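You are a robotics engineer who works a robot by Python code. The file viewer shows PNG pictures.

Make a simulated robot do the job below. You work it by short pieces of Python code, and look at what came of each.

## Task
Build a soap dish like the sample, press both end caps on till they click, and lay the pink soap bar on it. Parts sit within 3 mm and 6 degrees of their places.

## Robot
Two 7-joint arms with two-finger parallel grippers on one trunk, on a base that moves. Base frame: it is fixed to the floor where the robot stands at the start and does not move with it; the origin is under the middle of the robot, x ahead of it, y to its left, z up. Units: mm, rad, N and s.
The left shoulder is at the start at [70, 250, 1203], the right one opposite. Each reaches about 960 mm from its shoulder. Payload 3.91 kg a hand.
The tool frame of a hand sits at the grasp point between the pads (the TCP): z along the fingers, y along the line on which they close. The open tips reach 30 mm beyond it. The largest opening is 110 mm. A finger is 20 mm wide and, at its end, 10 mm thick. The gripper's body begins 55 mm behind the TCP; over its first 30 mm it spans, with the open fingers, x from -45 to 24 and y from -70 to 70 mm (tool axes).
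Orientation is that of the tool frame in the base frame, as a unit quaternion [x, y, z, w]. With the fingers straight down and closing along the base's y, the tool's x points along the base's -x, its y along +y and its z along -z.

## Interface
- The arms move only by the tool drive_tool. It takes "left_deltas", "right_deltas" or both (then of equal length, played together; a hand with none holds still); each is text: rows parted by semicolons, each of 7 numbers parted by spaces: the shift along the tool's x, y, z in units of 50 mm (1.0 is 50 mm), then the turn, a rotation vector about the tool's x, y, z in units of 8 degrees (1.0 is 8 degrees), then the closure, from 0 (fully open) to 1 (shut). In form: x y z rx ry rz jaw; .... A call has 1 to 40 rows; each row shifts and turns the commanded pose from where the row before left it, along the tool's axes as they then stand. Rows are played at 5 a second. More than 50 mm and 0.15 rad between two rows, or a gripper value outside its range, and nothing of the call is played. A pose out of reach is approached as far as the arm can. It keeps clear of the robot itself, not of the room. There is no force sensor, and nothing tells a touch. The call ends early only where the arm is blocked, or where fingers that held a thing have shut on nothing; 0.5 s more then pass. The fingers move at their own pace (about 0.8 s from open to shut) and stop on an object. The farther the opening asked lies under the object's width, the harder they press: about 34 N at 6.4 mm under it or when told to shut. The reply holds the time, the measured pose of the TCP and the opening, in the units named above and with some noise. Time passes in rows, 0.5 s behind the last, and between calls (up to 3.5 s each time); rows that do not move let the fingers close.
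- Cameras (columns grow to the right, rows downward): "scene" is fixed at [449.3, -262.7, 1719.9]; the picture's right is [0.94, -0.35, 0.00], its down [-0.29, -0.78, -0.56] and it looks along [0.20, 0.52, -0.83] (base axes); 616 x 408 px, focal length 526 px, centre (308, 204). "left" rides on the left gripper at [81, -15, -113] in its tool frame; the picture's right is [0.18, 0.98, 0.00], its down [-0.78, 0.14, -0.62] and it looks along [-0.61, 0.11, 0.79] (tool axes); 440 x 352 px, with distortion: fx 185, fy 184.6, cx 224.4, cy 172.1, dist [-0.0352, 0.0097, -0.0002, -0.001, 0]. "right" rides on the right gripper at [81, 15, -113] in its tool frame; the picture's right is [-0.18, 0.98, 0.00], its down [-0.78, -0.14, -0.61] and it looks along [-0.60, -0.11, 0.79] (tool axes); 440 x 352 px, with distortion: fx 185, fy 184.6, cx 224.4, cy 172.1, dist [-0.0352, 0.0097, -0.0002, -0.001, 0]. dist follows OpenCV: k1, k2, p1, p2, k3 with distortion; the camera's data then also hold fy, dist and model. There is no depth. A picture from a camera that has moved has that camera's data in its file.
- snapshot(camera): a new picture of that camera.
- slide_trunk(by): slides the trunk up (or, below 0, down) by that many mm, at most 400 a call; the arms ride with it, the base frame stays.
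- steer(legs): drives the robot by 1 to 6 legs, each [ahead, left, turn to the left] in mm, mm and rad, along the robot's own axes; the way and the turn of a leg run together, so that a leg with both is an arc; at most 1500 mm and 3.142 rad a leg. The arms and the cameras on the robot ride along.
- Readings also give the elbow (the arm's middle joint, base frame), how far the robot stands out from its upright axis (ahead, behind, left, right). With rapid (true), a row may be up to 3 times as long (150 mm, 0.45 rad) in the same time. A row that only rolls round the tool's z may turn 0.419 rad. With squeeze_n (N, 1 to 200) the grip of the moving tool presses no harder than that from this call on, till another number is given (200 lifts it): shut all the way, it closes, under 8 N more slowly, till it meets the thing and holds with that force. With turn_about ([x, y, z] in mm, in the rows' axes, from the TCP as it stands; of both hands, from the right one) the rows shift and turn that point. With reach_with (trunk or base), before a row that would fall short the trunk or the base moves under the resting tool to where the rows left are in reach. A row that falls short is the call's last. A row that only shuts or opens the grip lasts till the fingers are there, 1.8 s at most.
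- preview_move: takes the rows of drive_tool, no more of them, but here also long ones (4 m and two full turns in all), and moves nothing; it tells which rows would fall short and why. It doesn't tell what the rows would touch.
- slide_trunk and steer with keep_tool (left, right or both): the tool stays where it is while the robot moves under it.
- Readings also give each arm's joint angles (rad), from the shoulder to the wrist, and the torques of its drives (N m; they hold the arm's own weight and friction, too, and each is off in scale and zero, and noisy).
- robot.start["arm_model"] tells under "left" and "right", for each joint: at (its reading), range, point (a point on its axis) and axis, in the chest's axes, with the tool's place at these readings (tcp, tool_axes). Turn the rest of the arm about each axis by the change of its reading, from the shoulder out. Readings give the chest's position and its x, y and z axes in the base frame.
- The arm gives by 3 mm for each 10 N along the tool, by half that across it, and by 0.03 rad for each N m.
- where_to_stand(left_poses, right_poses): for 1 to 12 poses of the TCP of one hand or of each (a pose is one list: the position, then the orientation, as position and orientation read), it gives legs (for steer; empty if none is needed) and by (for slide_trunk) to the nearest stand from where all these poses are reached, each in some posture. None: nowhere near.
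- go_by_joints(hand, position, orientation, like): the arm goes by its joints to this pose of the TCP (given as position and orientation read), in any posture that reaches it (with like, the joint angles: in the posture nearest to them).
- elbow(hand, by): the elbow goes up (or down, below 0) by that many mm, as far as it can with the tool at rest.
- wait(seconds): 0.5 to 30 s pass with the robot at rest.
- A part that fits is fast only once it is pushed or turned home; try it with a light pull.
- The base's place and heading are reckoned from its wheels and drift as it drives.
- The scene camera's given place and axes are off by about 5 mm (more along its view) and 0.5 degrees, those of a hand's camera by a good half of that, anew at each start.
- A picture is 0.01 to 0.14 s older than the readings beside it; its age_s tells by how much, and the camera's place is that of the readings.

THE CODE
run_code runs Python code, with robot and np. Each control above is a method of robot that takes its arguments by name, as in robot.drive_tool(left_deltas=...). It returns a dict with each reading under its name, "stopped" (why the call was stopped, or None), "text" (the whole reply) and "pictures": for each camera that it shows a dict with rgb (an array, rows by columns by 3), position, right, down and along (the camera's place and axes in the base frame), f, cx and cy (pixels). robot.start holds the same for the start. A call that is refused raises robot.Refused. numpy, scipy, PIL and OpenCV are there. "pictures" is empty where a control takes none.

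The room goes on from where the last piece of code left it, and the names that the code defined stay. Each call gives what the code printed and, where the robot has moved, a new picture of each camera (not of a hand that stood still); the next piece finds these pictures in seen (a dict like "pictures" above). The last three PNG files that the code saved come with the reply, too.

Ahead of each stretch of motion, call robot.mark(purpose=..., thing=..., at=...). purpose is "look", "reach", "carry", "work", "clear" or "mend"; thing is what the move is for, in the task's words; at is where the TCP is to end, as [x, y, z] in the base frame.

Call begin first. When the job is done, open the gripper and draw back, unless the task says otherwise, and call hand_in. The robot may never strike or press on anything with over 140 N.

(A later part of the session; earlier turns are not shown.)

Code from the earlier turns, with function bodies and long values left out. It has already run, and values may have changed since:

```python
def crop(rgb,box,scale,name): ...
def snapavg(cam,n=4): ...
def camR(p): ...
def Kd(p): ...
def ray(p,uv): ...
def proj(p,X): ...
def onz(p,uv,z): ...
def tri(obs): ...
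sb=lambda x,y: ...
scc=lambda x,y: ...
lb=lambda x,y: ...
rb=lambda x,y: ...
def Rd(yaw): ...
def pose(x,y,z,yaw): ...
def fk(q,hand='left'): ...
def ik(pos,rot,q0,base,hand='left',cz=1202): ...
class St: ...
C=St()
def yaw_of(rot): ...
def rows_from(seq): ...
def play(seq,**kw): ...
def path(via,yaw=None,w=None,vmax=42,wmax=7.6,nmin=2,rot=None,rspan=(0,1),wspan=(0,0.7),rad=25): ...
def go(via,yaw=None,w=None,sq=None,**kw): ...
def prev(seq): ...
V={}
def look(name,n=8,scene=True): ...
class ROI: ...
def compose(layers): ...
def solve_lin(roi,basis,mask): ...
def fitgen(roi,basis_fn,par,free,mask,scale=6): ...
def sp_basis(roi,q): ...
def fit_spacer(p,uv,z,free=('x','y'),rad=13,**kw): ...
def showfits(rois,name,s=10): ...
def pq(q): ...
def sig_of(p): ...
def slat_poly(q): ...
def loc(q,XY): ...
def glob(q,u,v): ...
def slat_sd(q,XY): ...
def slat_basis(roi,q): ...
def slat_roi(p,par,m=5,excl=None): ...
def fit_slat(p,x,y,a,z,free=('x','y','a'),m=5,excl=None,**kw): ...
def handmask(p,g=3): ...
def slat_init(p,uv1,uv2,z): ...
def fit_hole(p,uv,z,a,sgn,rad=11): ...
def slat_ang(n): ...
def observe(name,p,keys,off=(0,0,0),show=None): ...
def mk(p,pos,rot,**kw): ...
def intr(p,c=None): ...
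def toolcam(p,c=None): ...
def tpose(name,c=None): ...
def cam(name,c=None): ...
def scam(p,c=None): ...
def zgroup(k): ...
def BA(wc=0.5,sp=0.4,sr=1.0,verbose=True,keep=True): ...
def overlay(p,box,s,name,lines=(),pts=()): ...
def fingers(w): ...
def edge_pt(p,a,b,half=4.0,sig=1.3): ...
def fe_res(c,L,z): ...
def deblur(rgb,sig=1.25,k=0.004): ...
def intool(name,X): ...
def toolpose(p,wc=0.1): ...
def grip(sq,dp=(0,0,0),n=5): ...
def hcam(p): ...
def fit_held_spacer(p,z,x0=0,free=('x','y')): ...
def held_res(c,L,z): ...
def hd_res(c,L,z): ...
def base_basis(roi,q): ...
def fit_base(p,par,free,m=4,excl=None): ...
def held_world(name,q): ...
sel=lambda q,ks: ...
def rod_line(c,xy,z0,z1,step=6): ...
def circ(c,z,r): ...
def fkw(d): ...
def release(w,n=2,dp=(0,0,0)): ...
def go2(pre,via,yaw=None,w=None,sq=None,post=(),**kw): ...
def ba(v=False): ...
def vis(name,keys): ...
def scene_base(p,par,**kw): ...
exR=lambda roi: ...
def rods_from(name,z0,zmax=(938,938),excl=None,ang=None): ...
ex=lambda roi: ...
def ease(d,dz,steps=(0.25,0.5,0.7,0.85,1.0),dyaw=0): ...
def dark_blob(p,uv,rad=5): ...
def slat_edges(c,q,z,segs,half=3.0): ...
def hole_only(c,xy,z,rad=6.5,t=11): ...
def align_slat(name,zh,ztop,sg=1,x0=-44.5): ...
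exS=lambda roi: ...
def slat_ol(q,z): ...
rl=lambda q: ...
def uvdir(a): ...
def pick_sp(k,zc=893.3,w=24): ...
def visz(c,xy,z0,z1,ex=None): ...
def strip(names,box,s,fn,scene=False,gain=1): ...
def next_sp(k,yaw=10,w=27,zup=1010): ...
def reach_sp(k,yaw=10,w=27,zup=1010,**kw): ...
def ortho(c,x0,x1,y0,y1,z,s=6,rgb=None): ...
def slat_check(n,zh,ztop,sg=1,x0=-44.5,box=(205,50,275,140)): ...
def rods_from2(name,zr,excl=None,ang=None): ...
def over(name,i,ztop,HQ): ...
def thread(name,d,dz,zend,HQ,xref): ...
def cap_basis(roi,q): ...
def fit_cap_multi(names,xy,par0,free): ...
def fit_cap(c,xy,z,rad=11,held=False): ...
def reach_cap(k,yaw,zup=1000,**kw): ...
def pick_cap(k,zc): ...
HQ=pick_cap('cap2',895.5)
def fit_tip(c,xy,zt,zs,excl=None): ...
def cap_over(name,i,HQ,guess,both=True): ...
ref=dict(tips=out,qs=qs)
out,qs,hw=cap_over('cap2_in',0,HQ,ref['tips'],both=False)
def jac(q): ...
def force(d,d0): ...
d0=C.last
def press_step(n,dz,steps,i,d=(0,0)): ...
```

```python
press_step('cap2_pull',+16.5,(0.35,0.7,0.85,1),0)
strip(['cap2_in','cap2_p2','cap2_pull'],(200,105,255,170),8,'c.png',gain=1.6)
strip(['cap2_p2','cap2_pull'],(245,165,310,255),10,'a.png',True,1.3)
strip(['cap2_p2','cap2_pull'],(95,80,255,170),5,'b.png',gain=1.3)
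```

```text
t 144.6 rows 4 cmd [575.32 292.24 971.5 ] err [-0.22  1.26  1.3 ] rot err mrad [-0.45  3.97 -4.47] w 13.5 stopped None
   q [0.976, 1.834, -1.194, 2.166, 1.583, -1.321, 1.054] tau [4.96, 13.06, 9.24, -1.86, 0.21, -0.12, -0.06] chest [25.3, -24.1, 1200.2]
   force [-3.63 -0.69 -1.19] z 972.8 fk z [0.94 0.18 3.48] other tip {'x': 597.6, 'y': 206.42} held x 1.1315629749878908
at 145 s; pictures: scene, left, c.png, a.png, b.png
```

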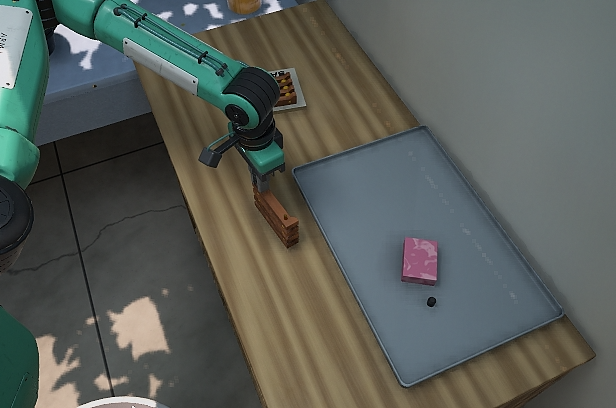

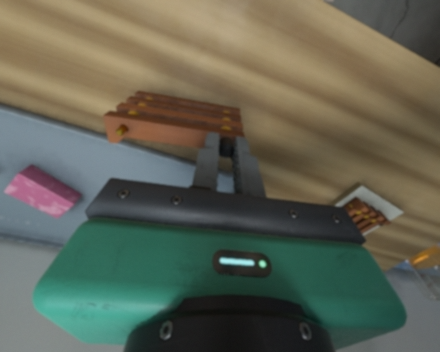

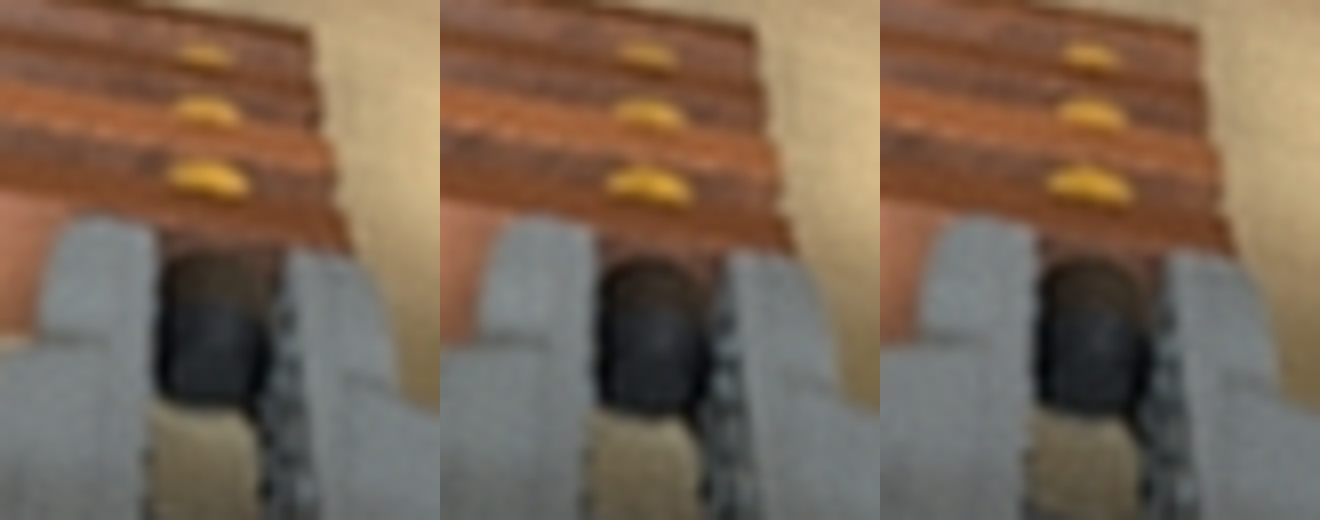

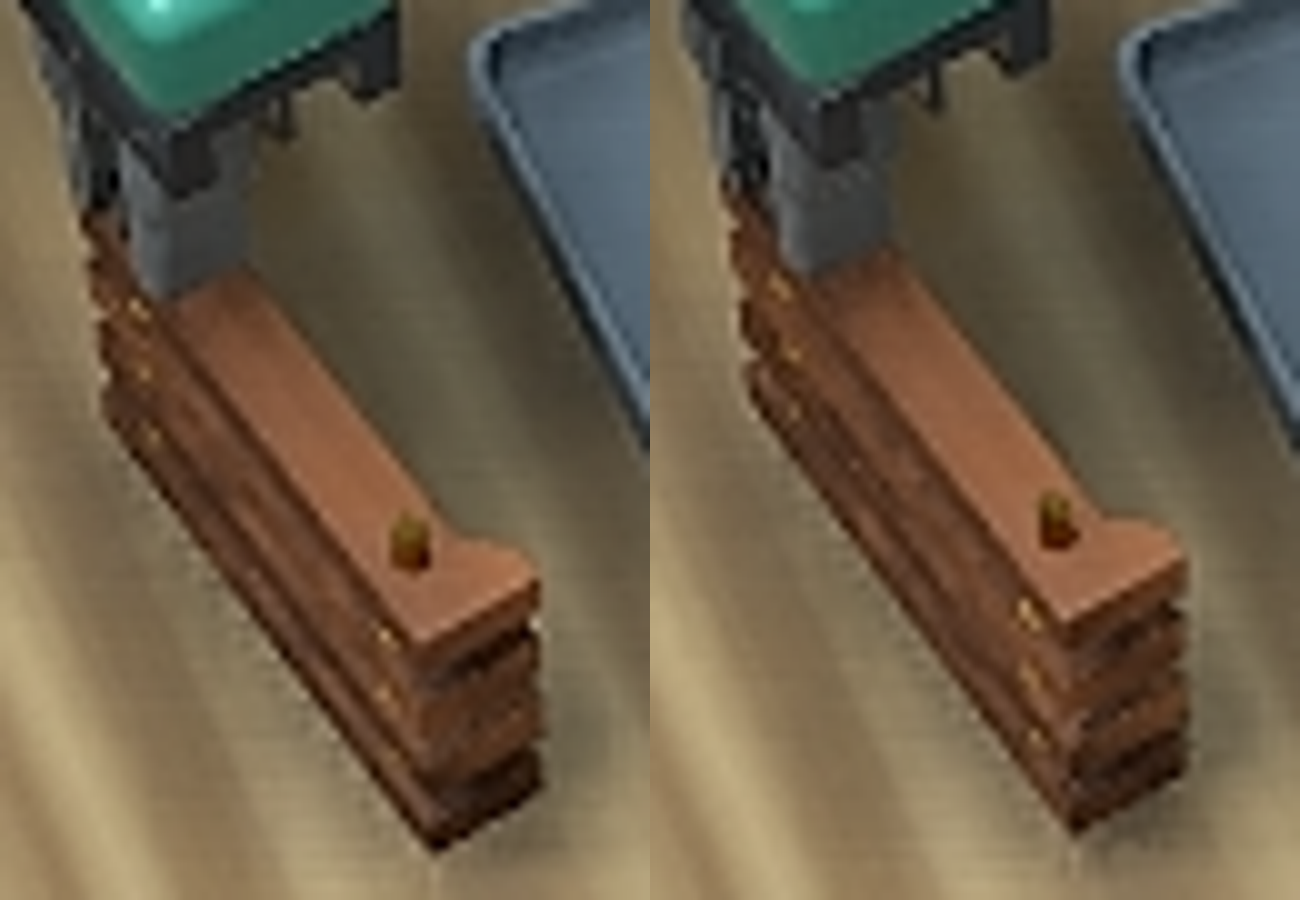

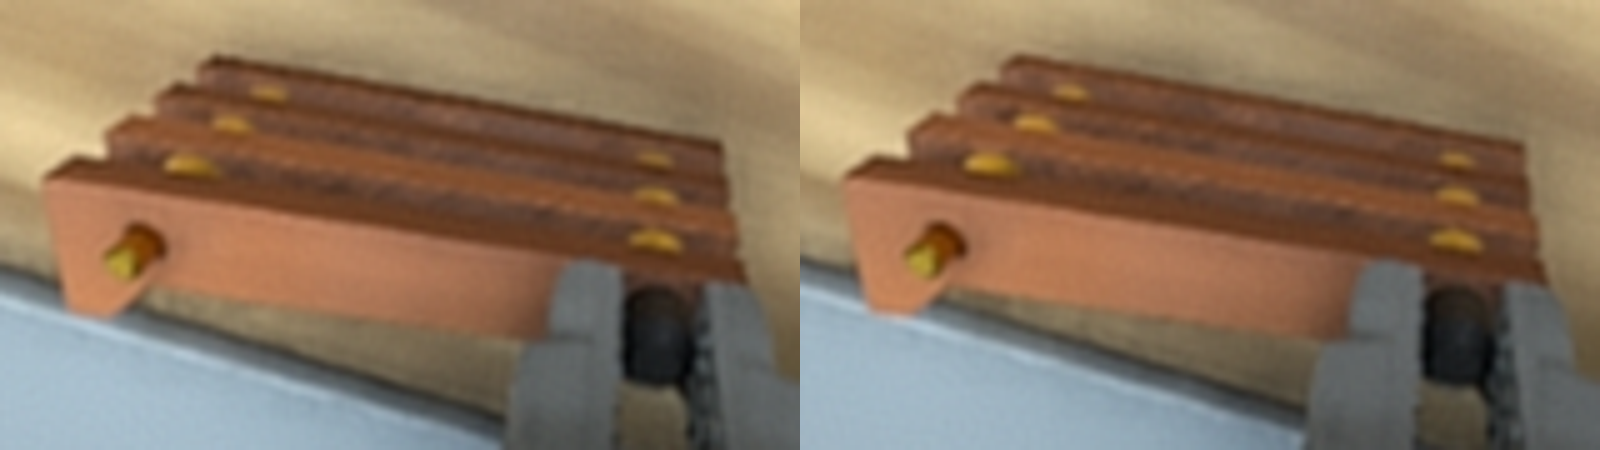

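```python
ease((0,0),-7,steps=(0.4,0.75,1))
print(force(C.last,d0))
robot.mark(purpose="clear",thing="end cap",at=[float(C.p[0]),float(C.p[1]),1000])
play(release(28,1))
p=look('cap2_rel',10)
strip(['cap2_pull','cap2_rel'],(95,80,255,170),5,'b.png',gain=1.3)
reach_cap('cap1',16,zup=1015)
```

```text
t 145.5 rows 3 cmd [575.32 292.24 964.5 ] err [-2.92  1.46  2.8 ] rot err mrad [-1.99 -0.23 -4.47] w 13.5 stopped None
   q [0.967, 1.831, -1.204, 2.168, 1.569, -1.302, 1.059] tau [2.41, 11.96, 6.29, -0.13, 0.63, 0.12, -0.07] chest [24.8, -24.2, 1200.4]
[-0.76  2.03  5.38]
t 146.1 rows 1 cmd [575.32 292.24 964.5 ] err [-2.72  1.86  2.5 ] rot err mrad [-3.75 -2.44 -4.47] w 28.0 stopped None
   q [0.967, 1.833, -1.204, 2.166, 1.569, -1.3, 1.058] tau [2.73, 11.0, 6.48, -1.0, 0.51, 0.31, -0.16] chest [23.9, -23.5, 1201.5]
t 149.7 rows 16 cmd [789.1  -1.6 928. ] err [-0.4 -1.4 -2.2] rot err mrad [ 0.28 -1.98 -0.27] w 28.5 stopped None
   q [1.15, 0.819, -1.121, 1.401, 1.264, -1.648, 1.257] tau [22.65, 6.93, 8.85, 1.82, 0.24, 0.04, -0.18] chest [27.0, -25.0, 1203.9]
{'x': 788.78, 'y': -2.63, 'rms': 3.91} [-0.31 -0.17 50.23]
at 150 s; pictures: scene, left, b.png, a.png
```

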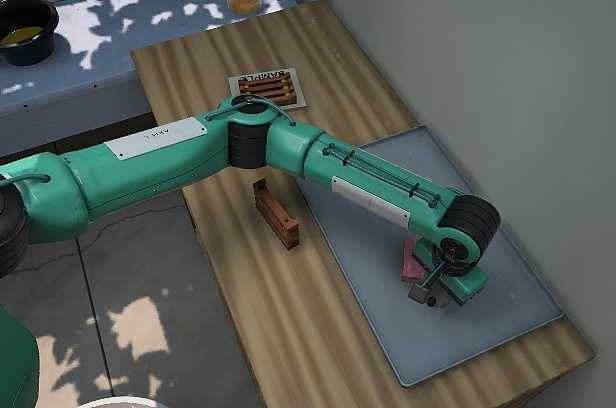

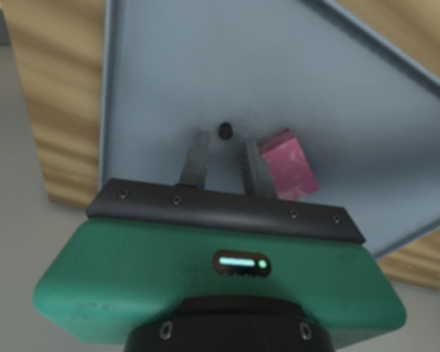

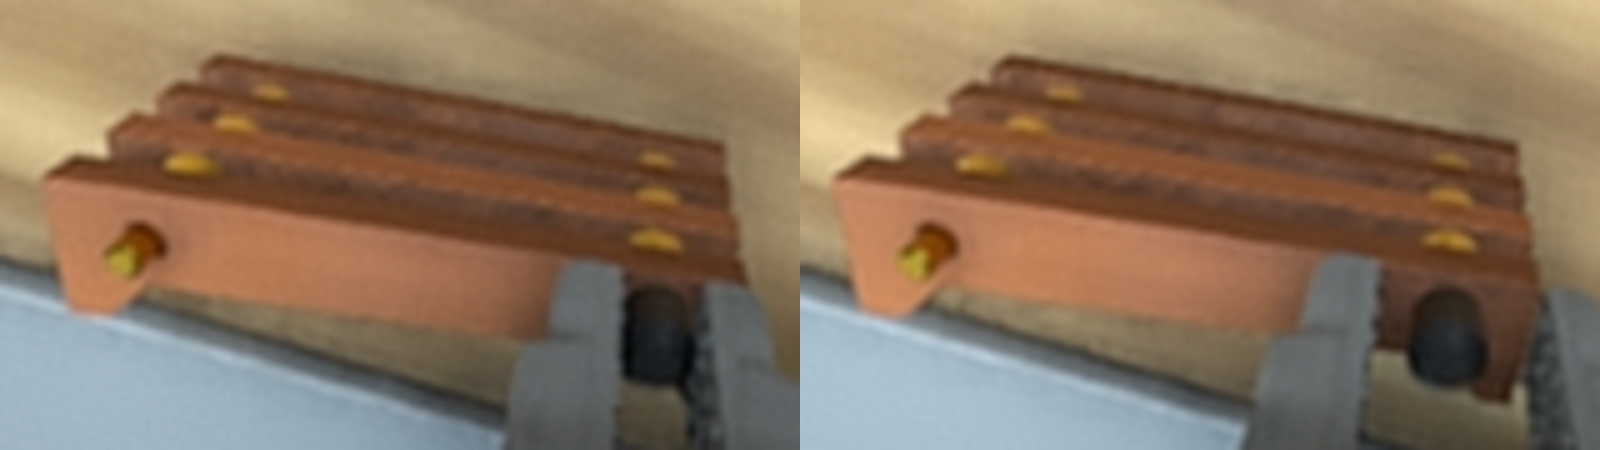

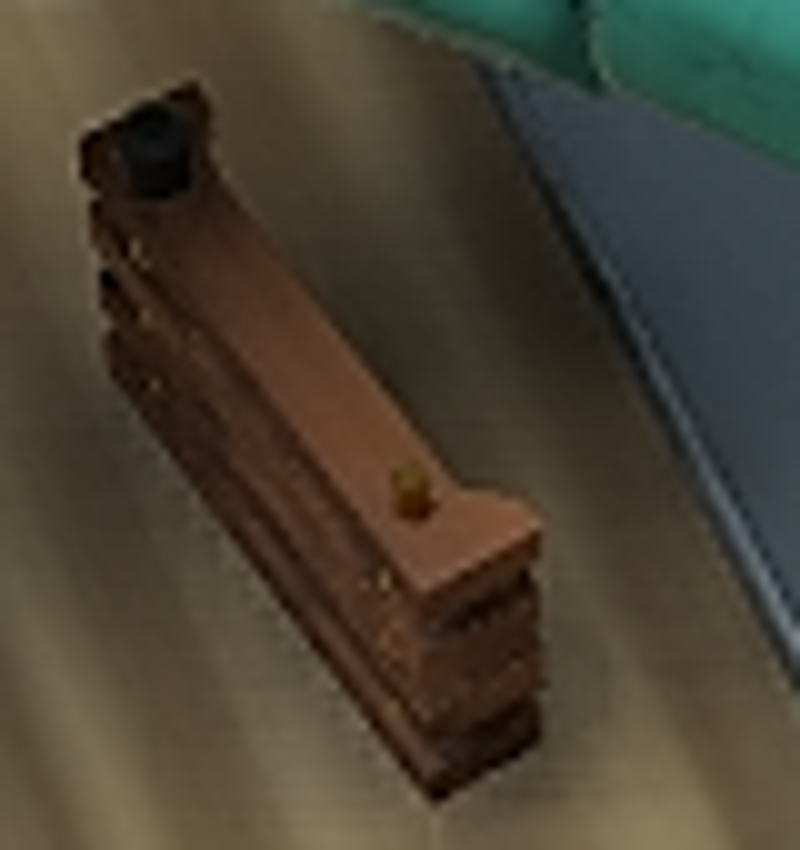

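```python
HQ=pick_cap('cap1',896.5);print(HQ)
assert 10<C.last['left_gripper_width']<15
eu,ev=uvdir(13);tgt=np.array([595.8,206.3])-HQ['x']*eu
robot.mark(purpose="carry",thing="end cap",at=[float(tgt[0]),float(tgt[1]),970])
go([(C.p[0],C.p[1],995),(*tgt,1032),(*tgt,1001)],yaw=13,vmax=40,rad=30)
p=look('cap1_over',12)
crop(deblur(p['rgb'],1,.01)*1.2,(190,85,340,185),8,'b.png')
```

```text
t 150.7 rows 3 cmd [789.39  -1.65 896.5 ] err [-1.39 -1.05  1.  ] rot err mrad [ 0.    0.   -0.27] w 25.6 stopped None
   q [1.112, 0.808, -1.126, 1.377, 1.244, -1.604, 1.244] tau [22.25, 7.6, 8.63, 1.65, 0.14, 0.06, -0.07] chest [27.0, -24.9, 1203.9]
open {'x': 0.03, 'y': -0.99, 'z': -21.5, 'rms': 5.78}
t 151.2 rows 1 cmd [789.39  -1.65 896.5 ] err [-1.49 -1.55  0.7 ] rot err mrad [ 1.7   2.26 -0.27] w 13.4 stopped None
   q [1.112, 0.806, -1.126, 1.375, 1.244, -1.604, 1.244] tau [22.49, 7.75, 8.95, 1.74, 0.18, -0.08, -0.16] chest [27.0, -25.0, 1203.9]
held {'x': -0.21, 'y': 0, 'rms': 3.75} -21.19489344392946
{'x': np.float64(-0.08599824117334676), 'y': 0.0, 'z': np.float64(-21.34504267144797)}
t 154.6 rows 15 cmd [ 595.88  206.32 1001.  ] err [0.32 1.68 1.7 ] rot err mrad [ 1.76  2.21 -0.5 ] w 13.4 stopped None
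   q [1.002, 1.593, -1.031, 2.166, 1.562, -1.539, 1.274] tau [8.42, 12.28, 8.05, -1.18, 0.25, -0.01, -0.07] chest [25.6, -23.9, 1201.0]
at 155 s; pictures: scene, left, c.png, b.png
```

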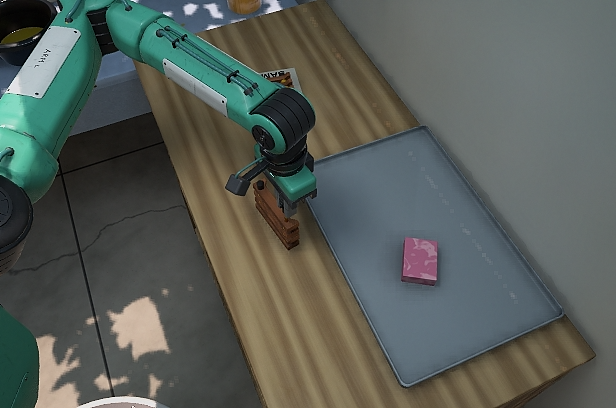

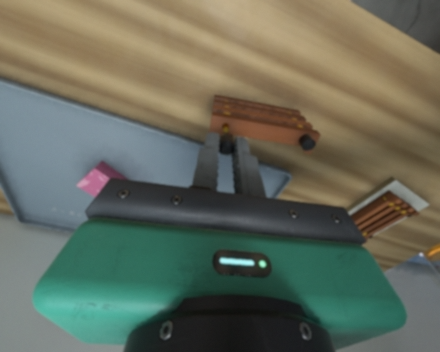

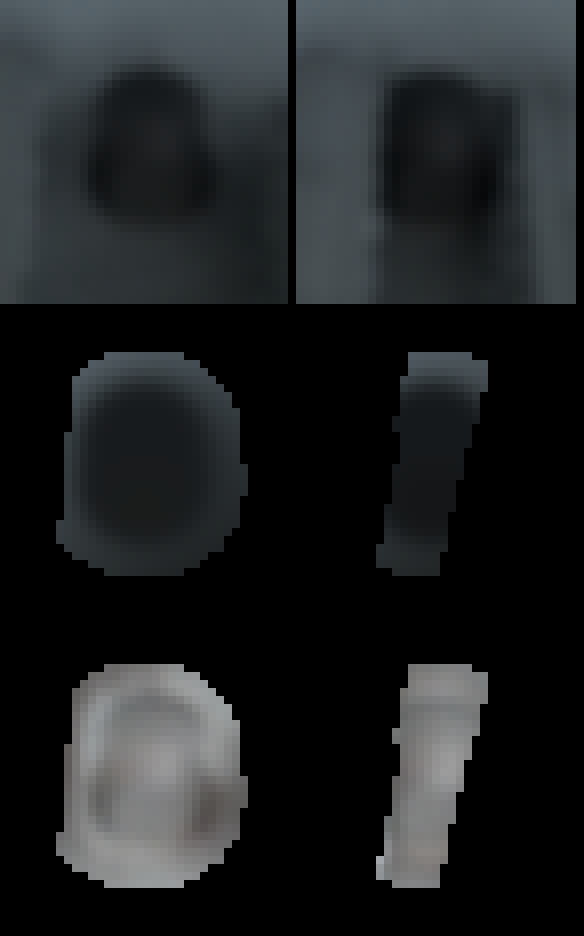

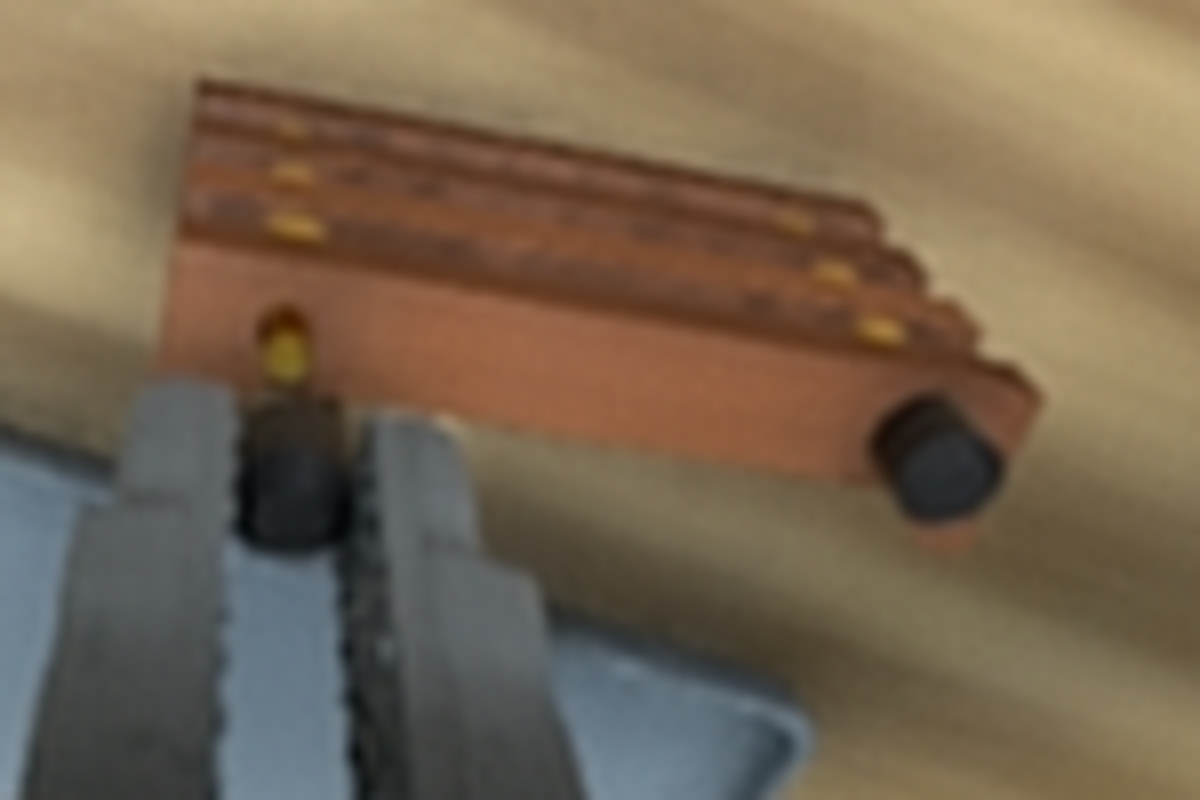

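```python
c=cam('cap1_over');hw=held_world('cap1_over',HQ)
g=onz(c,(190+287/8,85+357/8),942.7)[:2]
qt,r1_=fit_tip(c,g,942.7,934.3,lambda roi:roi.down(roi.cyl(hw[:2],hw[2]-14,hw[2],8.3),.1)>.5);tipR=np.array([qt['x'],qt['y']])
qc,r2_=fit_cap(c,onz(c,(190+950/8,85+478/8),948.5)[:2],948.5,rad=10);capL=np.array([qc['x'],qc['y']])
print(g,pq(qt),capL,'spacing',np.linalg.norm(capL-tipR),'ang',np.degrees(np.arctan2(*(np.array([-1,1])*(capL-tipR)))),'hw',hw,'need',tipR-hw[:2])
need=tipR-hw[:2];assert np.linalg.norm(need)<4 and np.linalg.norm(g-tipR)<1.2
go([C.p+[0.85*need[0],0.7*need[1],-19.5]],vmax=9)
p=look('cap1_near',12)
def cap1_need(n):
    c=cam(n);hw=held_world(n,HQ);q_,roi=fit_cap(c,capL,948.5,rad=10);d=np.array([q_['x'],q_['y']])-capL
    print('other cap moved',d,'hw',hw,'need',tipR+d-hw[:2],'held x',fit_cap(hcam(V[n]),(HQ['x'],0),HQ['z'],held=True)[0]['x'])
    overlay(dict(c,rgb=deblur(V[n]['rgb'],1,.01)*1.2),(190,85,350,185),7,'b.png',[circ(hw,hw[2],4.6),circ(hw,hw[2]-14,7),circ(hw,934.3,3.3),circ(capL+d,934.4,7),circ(capL+d,948.5,4.6)])
    return tipR+d-hw[:2]
need=cap1_need('cap1_near');showfits([r1_,r2_],'c.png',8)
```

```text
[595.43 207.22] {'x': 595.04, 'y': 207.18, 'hx': 595.31, 'hy': 207.16, 'rr': 2.6, 'rt': 2.3, 'rms': 2.99} [575.76 293.69] spacing 88.6245789693135 ang 12.565113013907062 hw [596.26 207.39 981.25] need [-1.23 -0.2 ]
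t 155.6 rows 4 cmd [594.84 206.18 981.5 ] err [-0.34  0.22  1.2 ] rot err mrad [ 1.76  2.21 -0.5 ] w 13.4 stopped None
   q [0.97, 1.588, -1.056, 2.169, 1.529, -1.494, 1.281] tau [7.91, 12.28, 8.15, -0.6, 0.17, 0.05, -0.13] chest [25.6, -23.9, 1201.0]
other cap moved [-0.46 -0.7 ] hw [594.07 205.67 961.17] need [0.5  0.82] held x 2.687661778451407
at 156 s; pictures: scene, left, b.png, c.png
```

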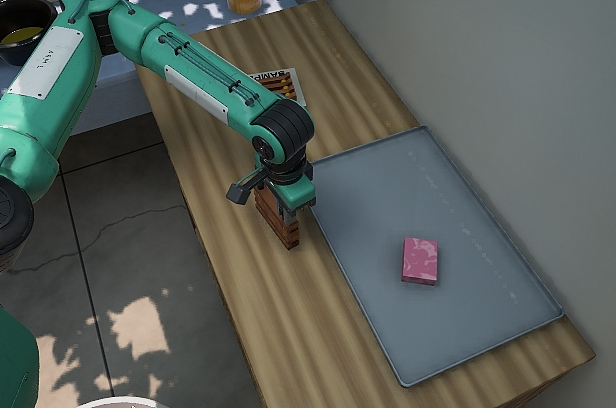

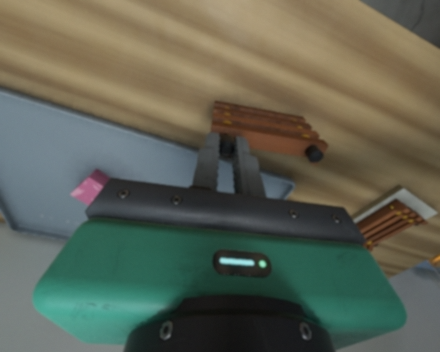

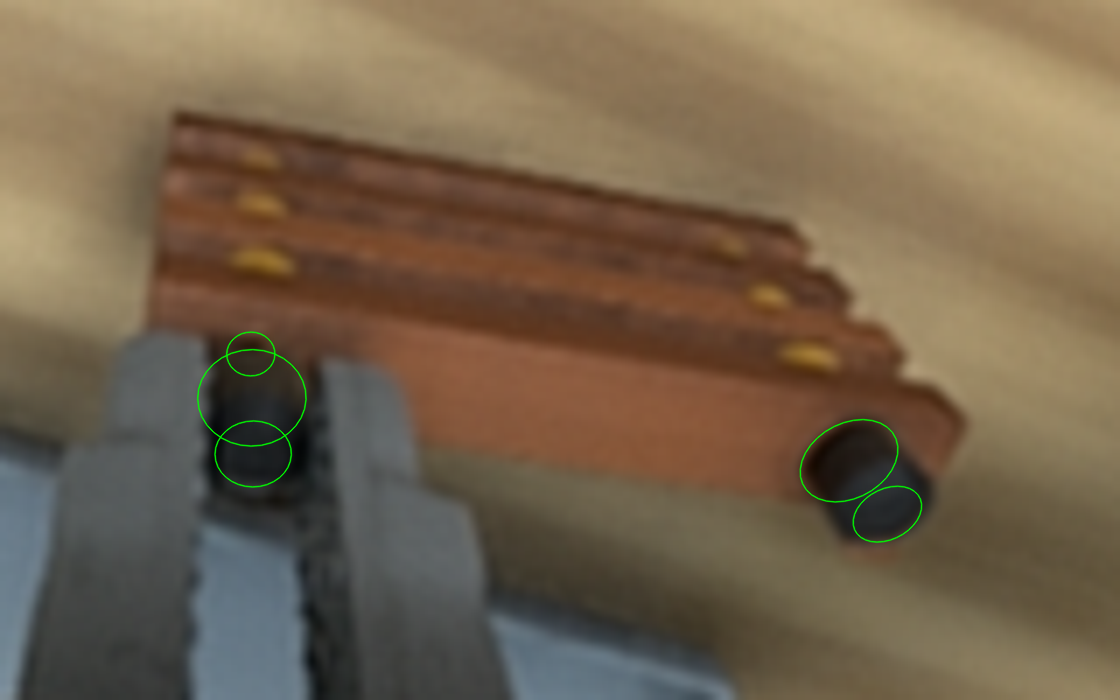

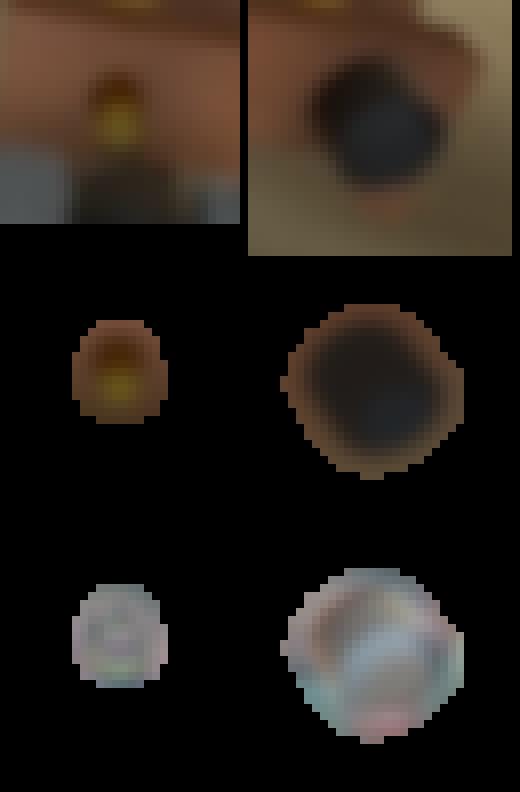

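```python
dn=C.last
ease((0.4,0.6),-10,steps=(0.3,0.55,0.8,1.0))
p=look('cap1_in',10);need=cap1_need('cap1_in');print(force(C.last,dn))
strip(['cap1_over','cap1_near','cap1_in'],(200,105,255,170),8,'c.png',gain=1.8)
strip(['cap1_near','cap1_in'],(245,165,310,255),10,'a.png',True,1.3)
```

```text
t 157.0 rows 4 cmd [595.24 206.78 971.5 ] err [-0.34 -0.08  0.  ] rot err mrad [ 1.99  0.23 -0.5 ] w 13.4 stopped None
   q [0.951, 1.588, -1.07, 2.164, 1.51, -1.468, 1.279] tau [7.5, 11.65, 8.37, -0.51, 0.21, -0.04, -0.15] chest [25.3, -23.9, 1201.0]
other cap moved [-1.28 -0.49] hw [594.37 206.75 950.62] need [-0.61 -0.06] held x -0.29002080283379156
[-0.61  0.77  0.76]
at 157 s; pictures: scene, left, b.png, c.png, a.png
```

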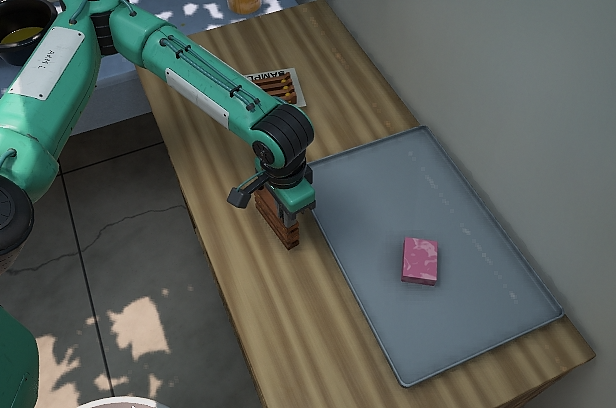

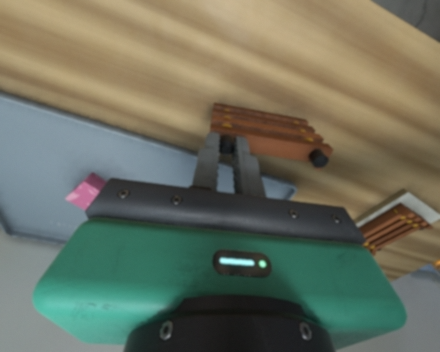

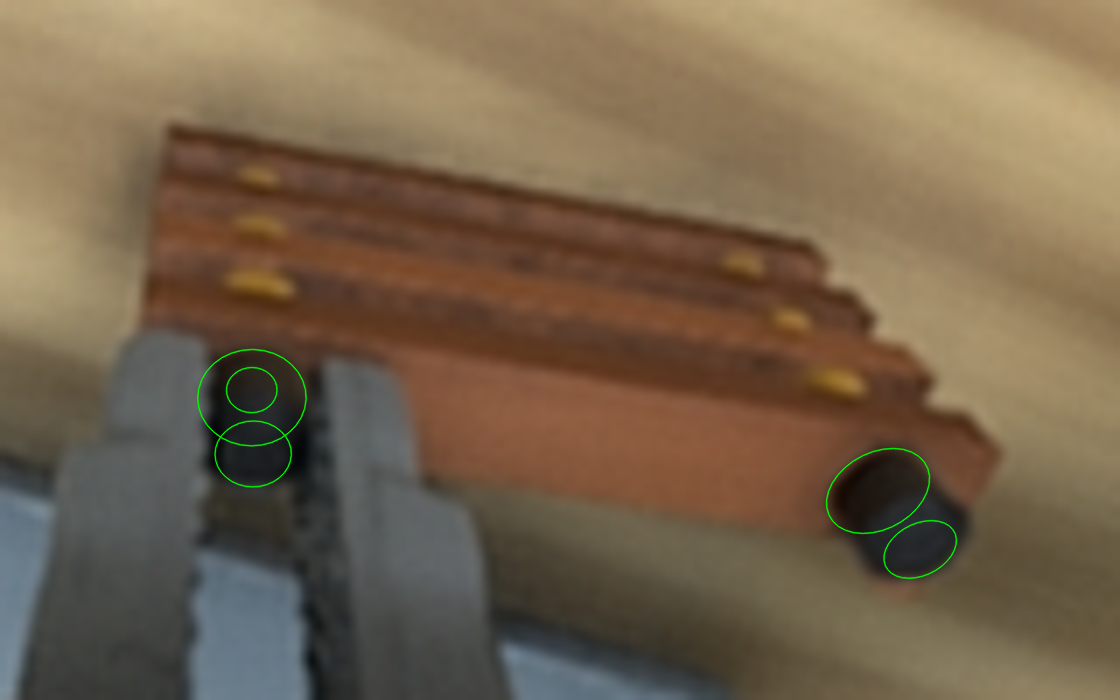

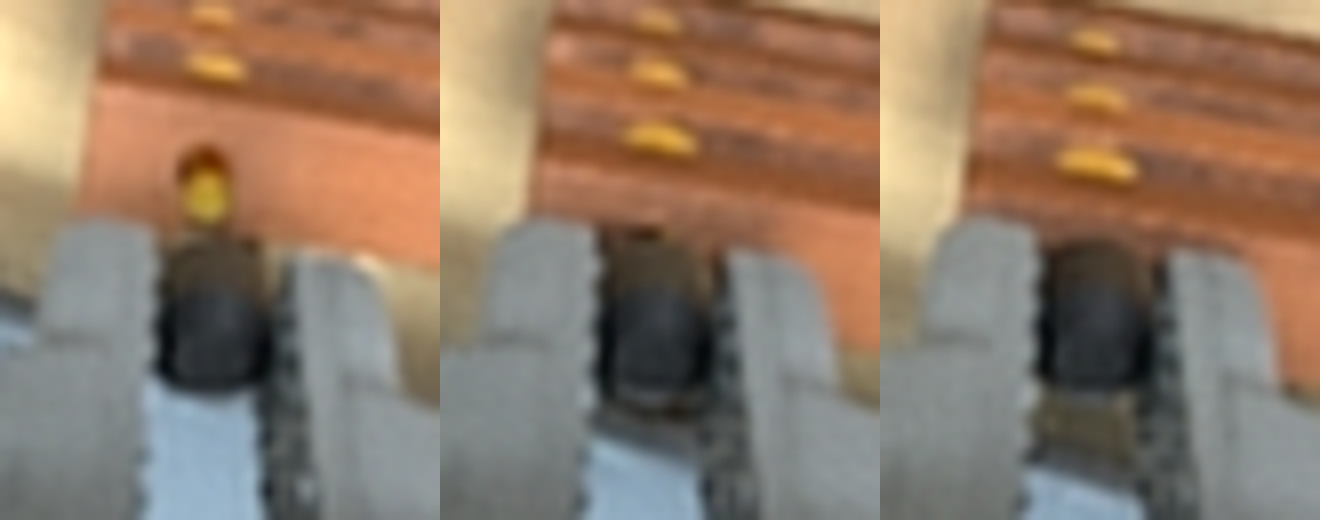

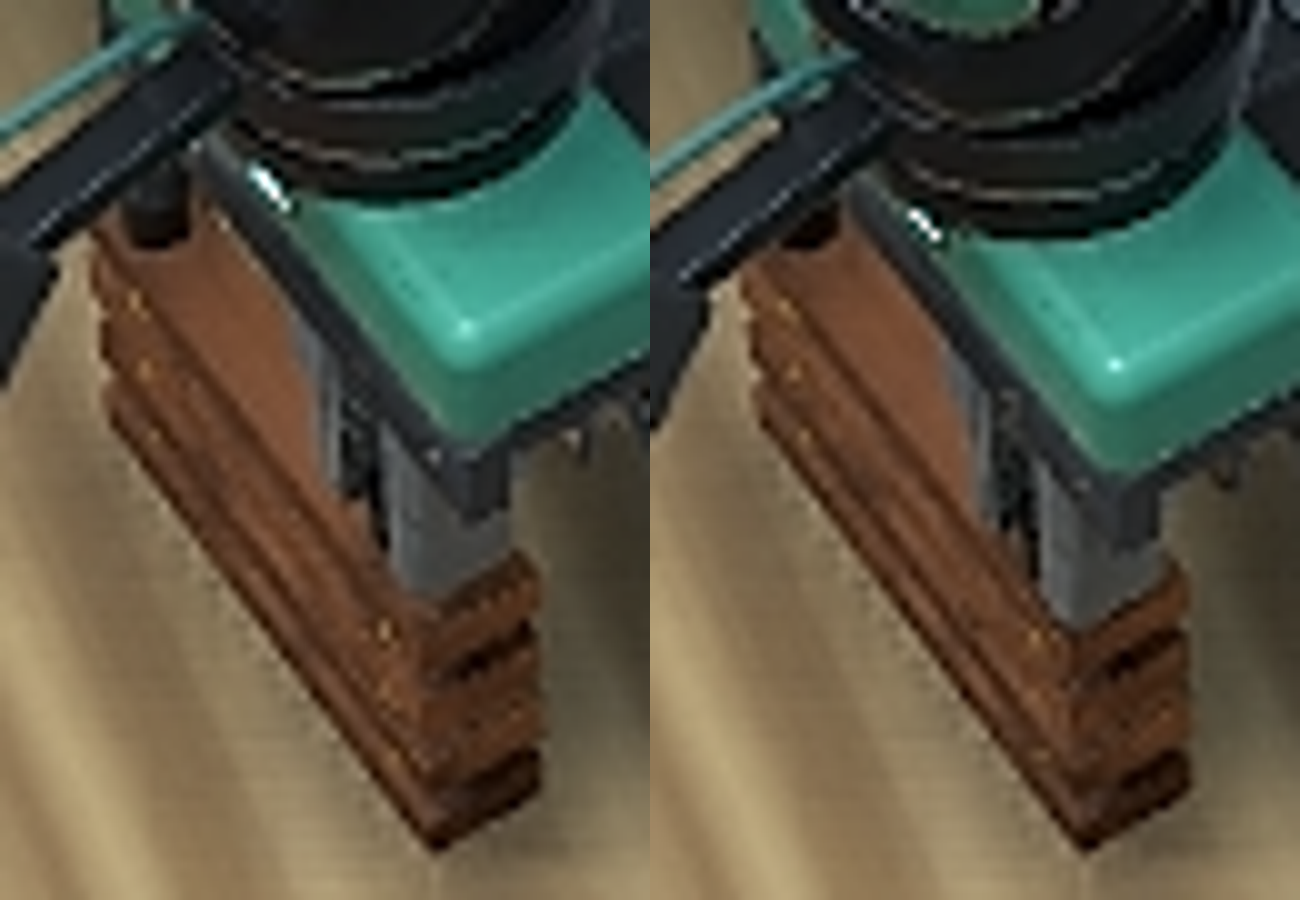

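```python
robot.mark(purpose="work",thing="end cap",at=[float(C.p[0]),float(C.p[1]),968])
d0=C.last
ease((-0.3,0),-14.5,steps=(0.18,0.36,0.55,0.72,0.88,1.0))
p=look('cap1_p',8);cap1_need('cap1_p');print(force(C.last,d0),fkw(C.last)[0]-fkw(d0)[0])
strip(['cap1_in','cap1_p'],(200,105,255,170),8,'c.png',gain=1.8)
strip(['cap1_in','cap1_p'],(245,165,310,255),10,'a.png',True,1.3)
```

```text
t 158.5 rows 6 cmd [594.94 206.78 957.  ] err [ 0.16  1.12 10.5 ] rot err mrad [ 6.41 -3.29 -2.49] w 13.7 stopped None
   q [0.939, 1.583, -1.075, 2.159, 1.496, -1.454, 1.281] tau [0.27, 8.25, -0.01, -0.24, 0.64, 0.55, -0.1] chest [22.7, -24.8, 1202.9]
other cap moved [0.16 0.76] hw [594.89 207.71 946.06] need [0.31 0.23] held x 1.1654415462241268
[ 0.36  1.86 22.86] [ 1.98 -0.13 -5.34]
at 158 s; pictures: scene, left, b.png, c.png, a.png
```

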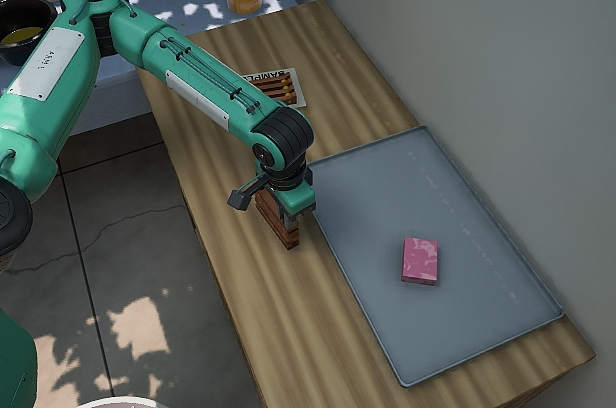

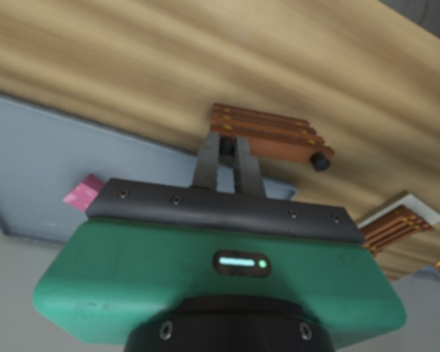

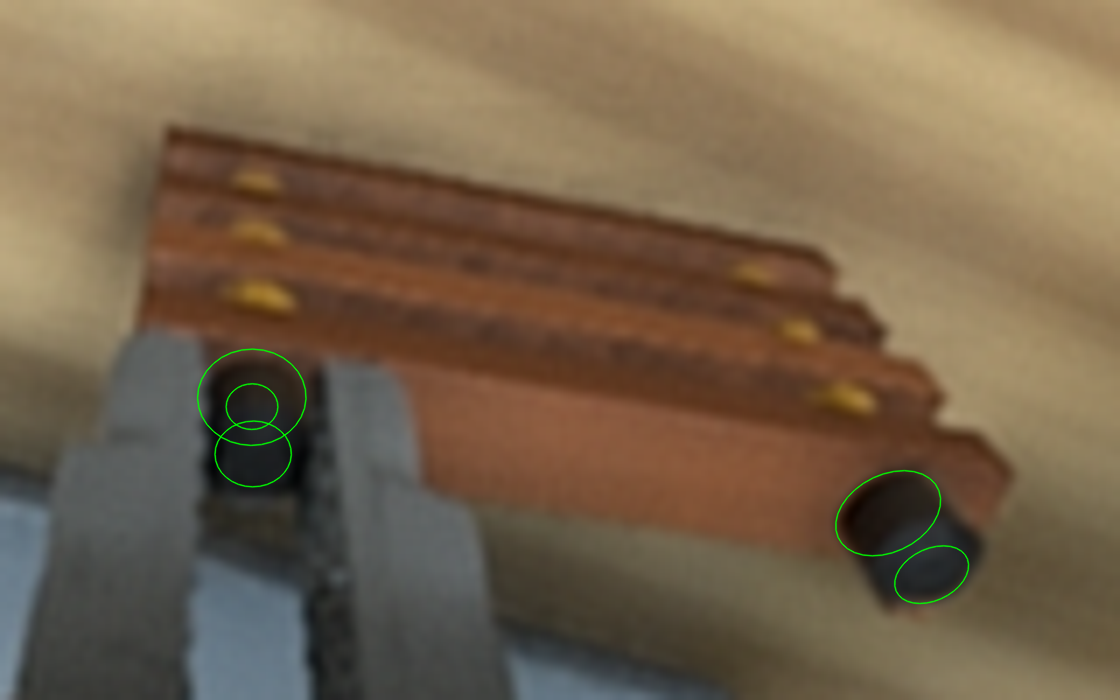

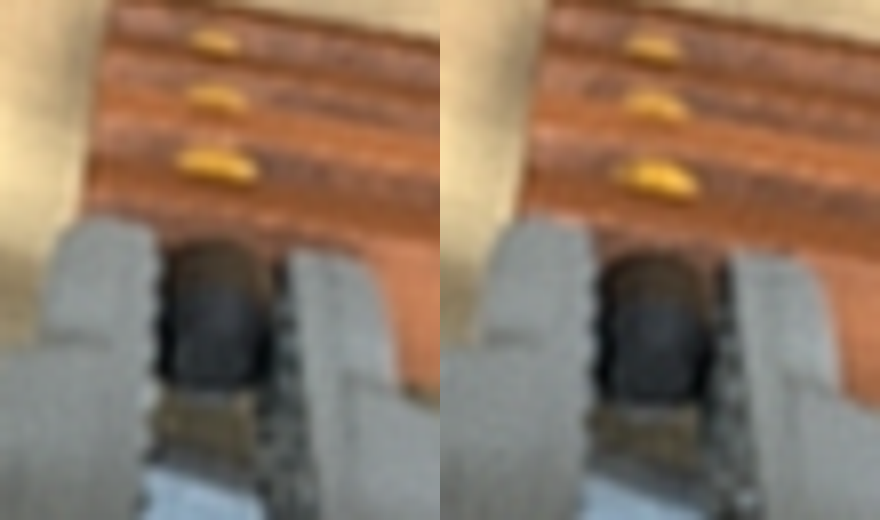

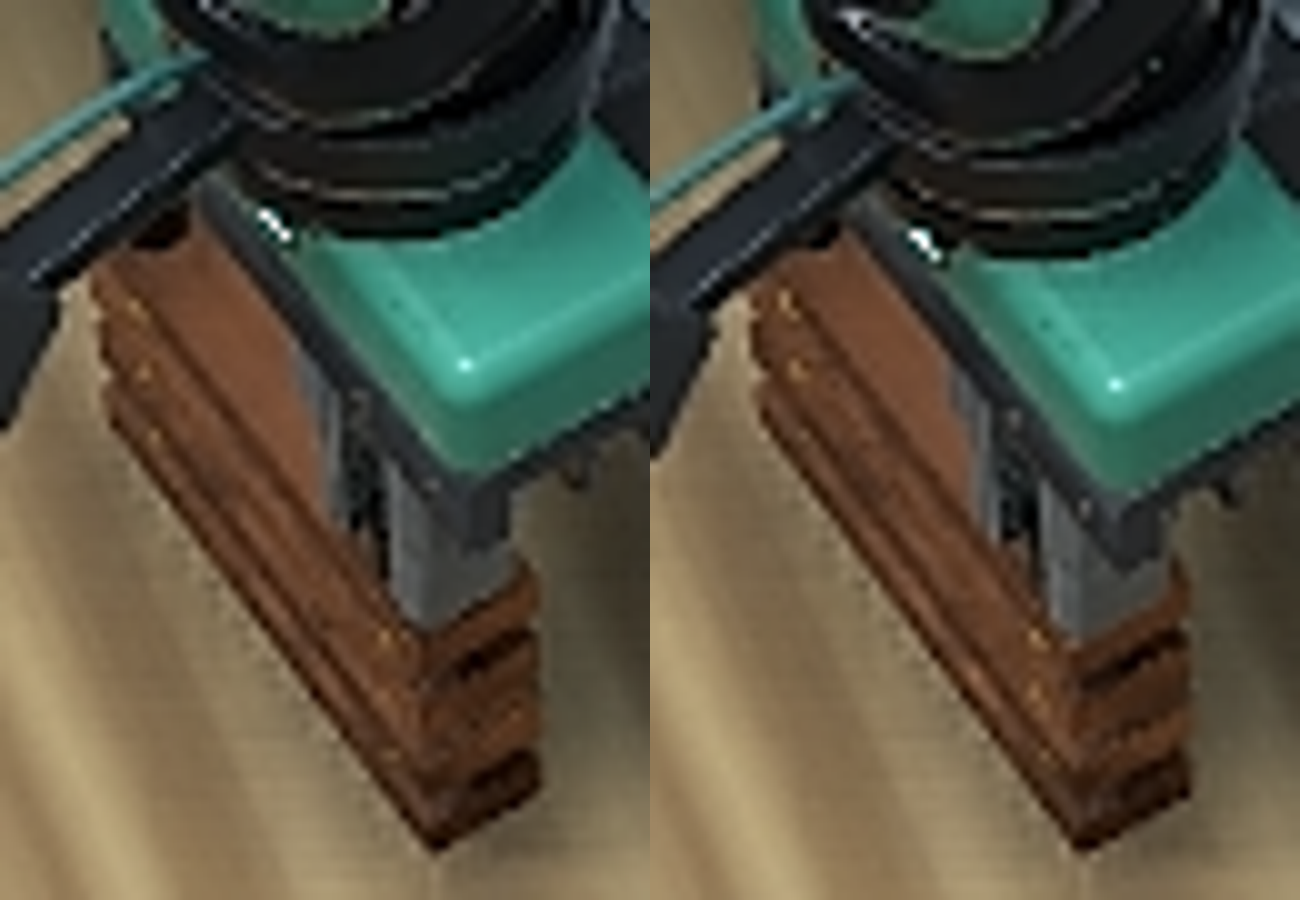

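```python
ease((0,0),+16.5,steps=(0.35,0.7,0.85,1))
p=look('cap1_pull',8);print(force(C.last,d0),fkw(C.last)[0]-fkw(d0)[0])
strip(['cap1_p','cap1_pull'],(190,90,350,180),5,'b.png',gain=1.3)
strip(['cap1_p','cap1_pull'],(245,165,310,255),10,'a.png',True,1.3)
for n in('cap1_p','cap1_pull'):
    hc=hcam(V[n]);print(n,sel(fit_cap(hc,(0,88),-18.7,rad=10)[0],'xy'),fit_cap(hc,(0,0),-18.7,held=True)[0]['x'])
```

```text
t 159.5 rows 4 cmd [594.94 206.78 973.5 ] err [ 0.96 -0.08  2.2 ] rot err mrad [ 0.23 -1.99 -2.49] w 13.3 stopped None
   q [0.949, 1.588, -1.059, 2.166, 1.515, -1.473, 1.279] tau [8.83, 12.75, 8.81, -0.95, 0.32, -0.12, -0.15] chest [25.1, -24.0, 1202.3]
[ 0.53 -1.42 -3.02] [-0.08 -1.06  2.98]
cap1_p {'x': 0.42, 'y': 88.4} -0.3095898548874721
cap1_pull {'x': 0.33, 'y': 87.93} 2.170418057120665
at 160 s; pictures: scene, left, b.png, a.png
```

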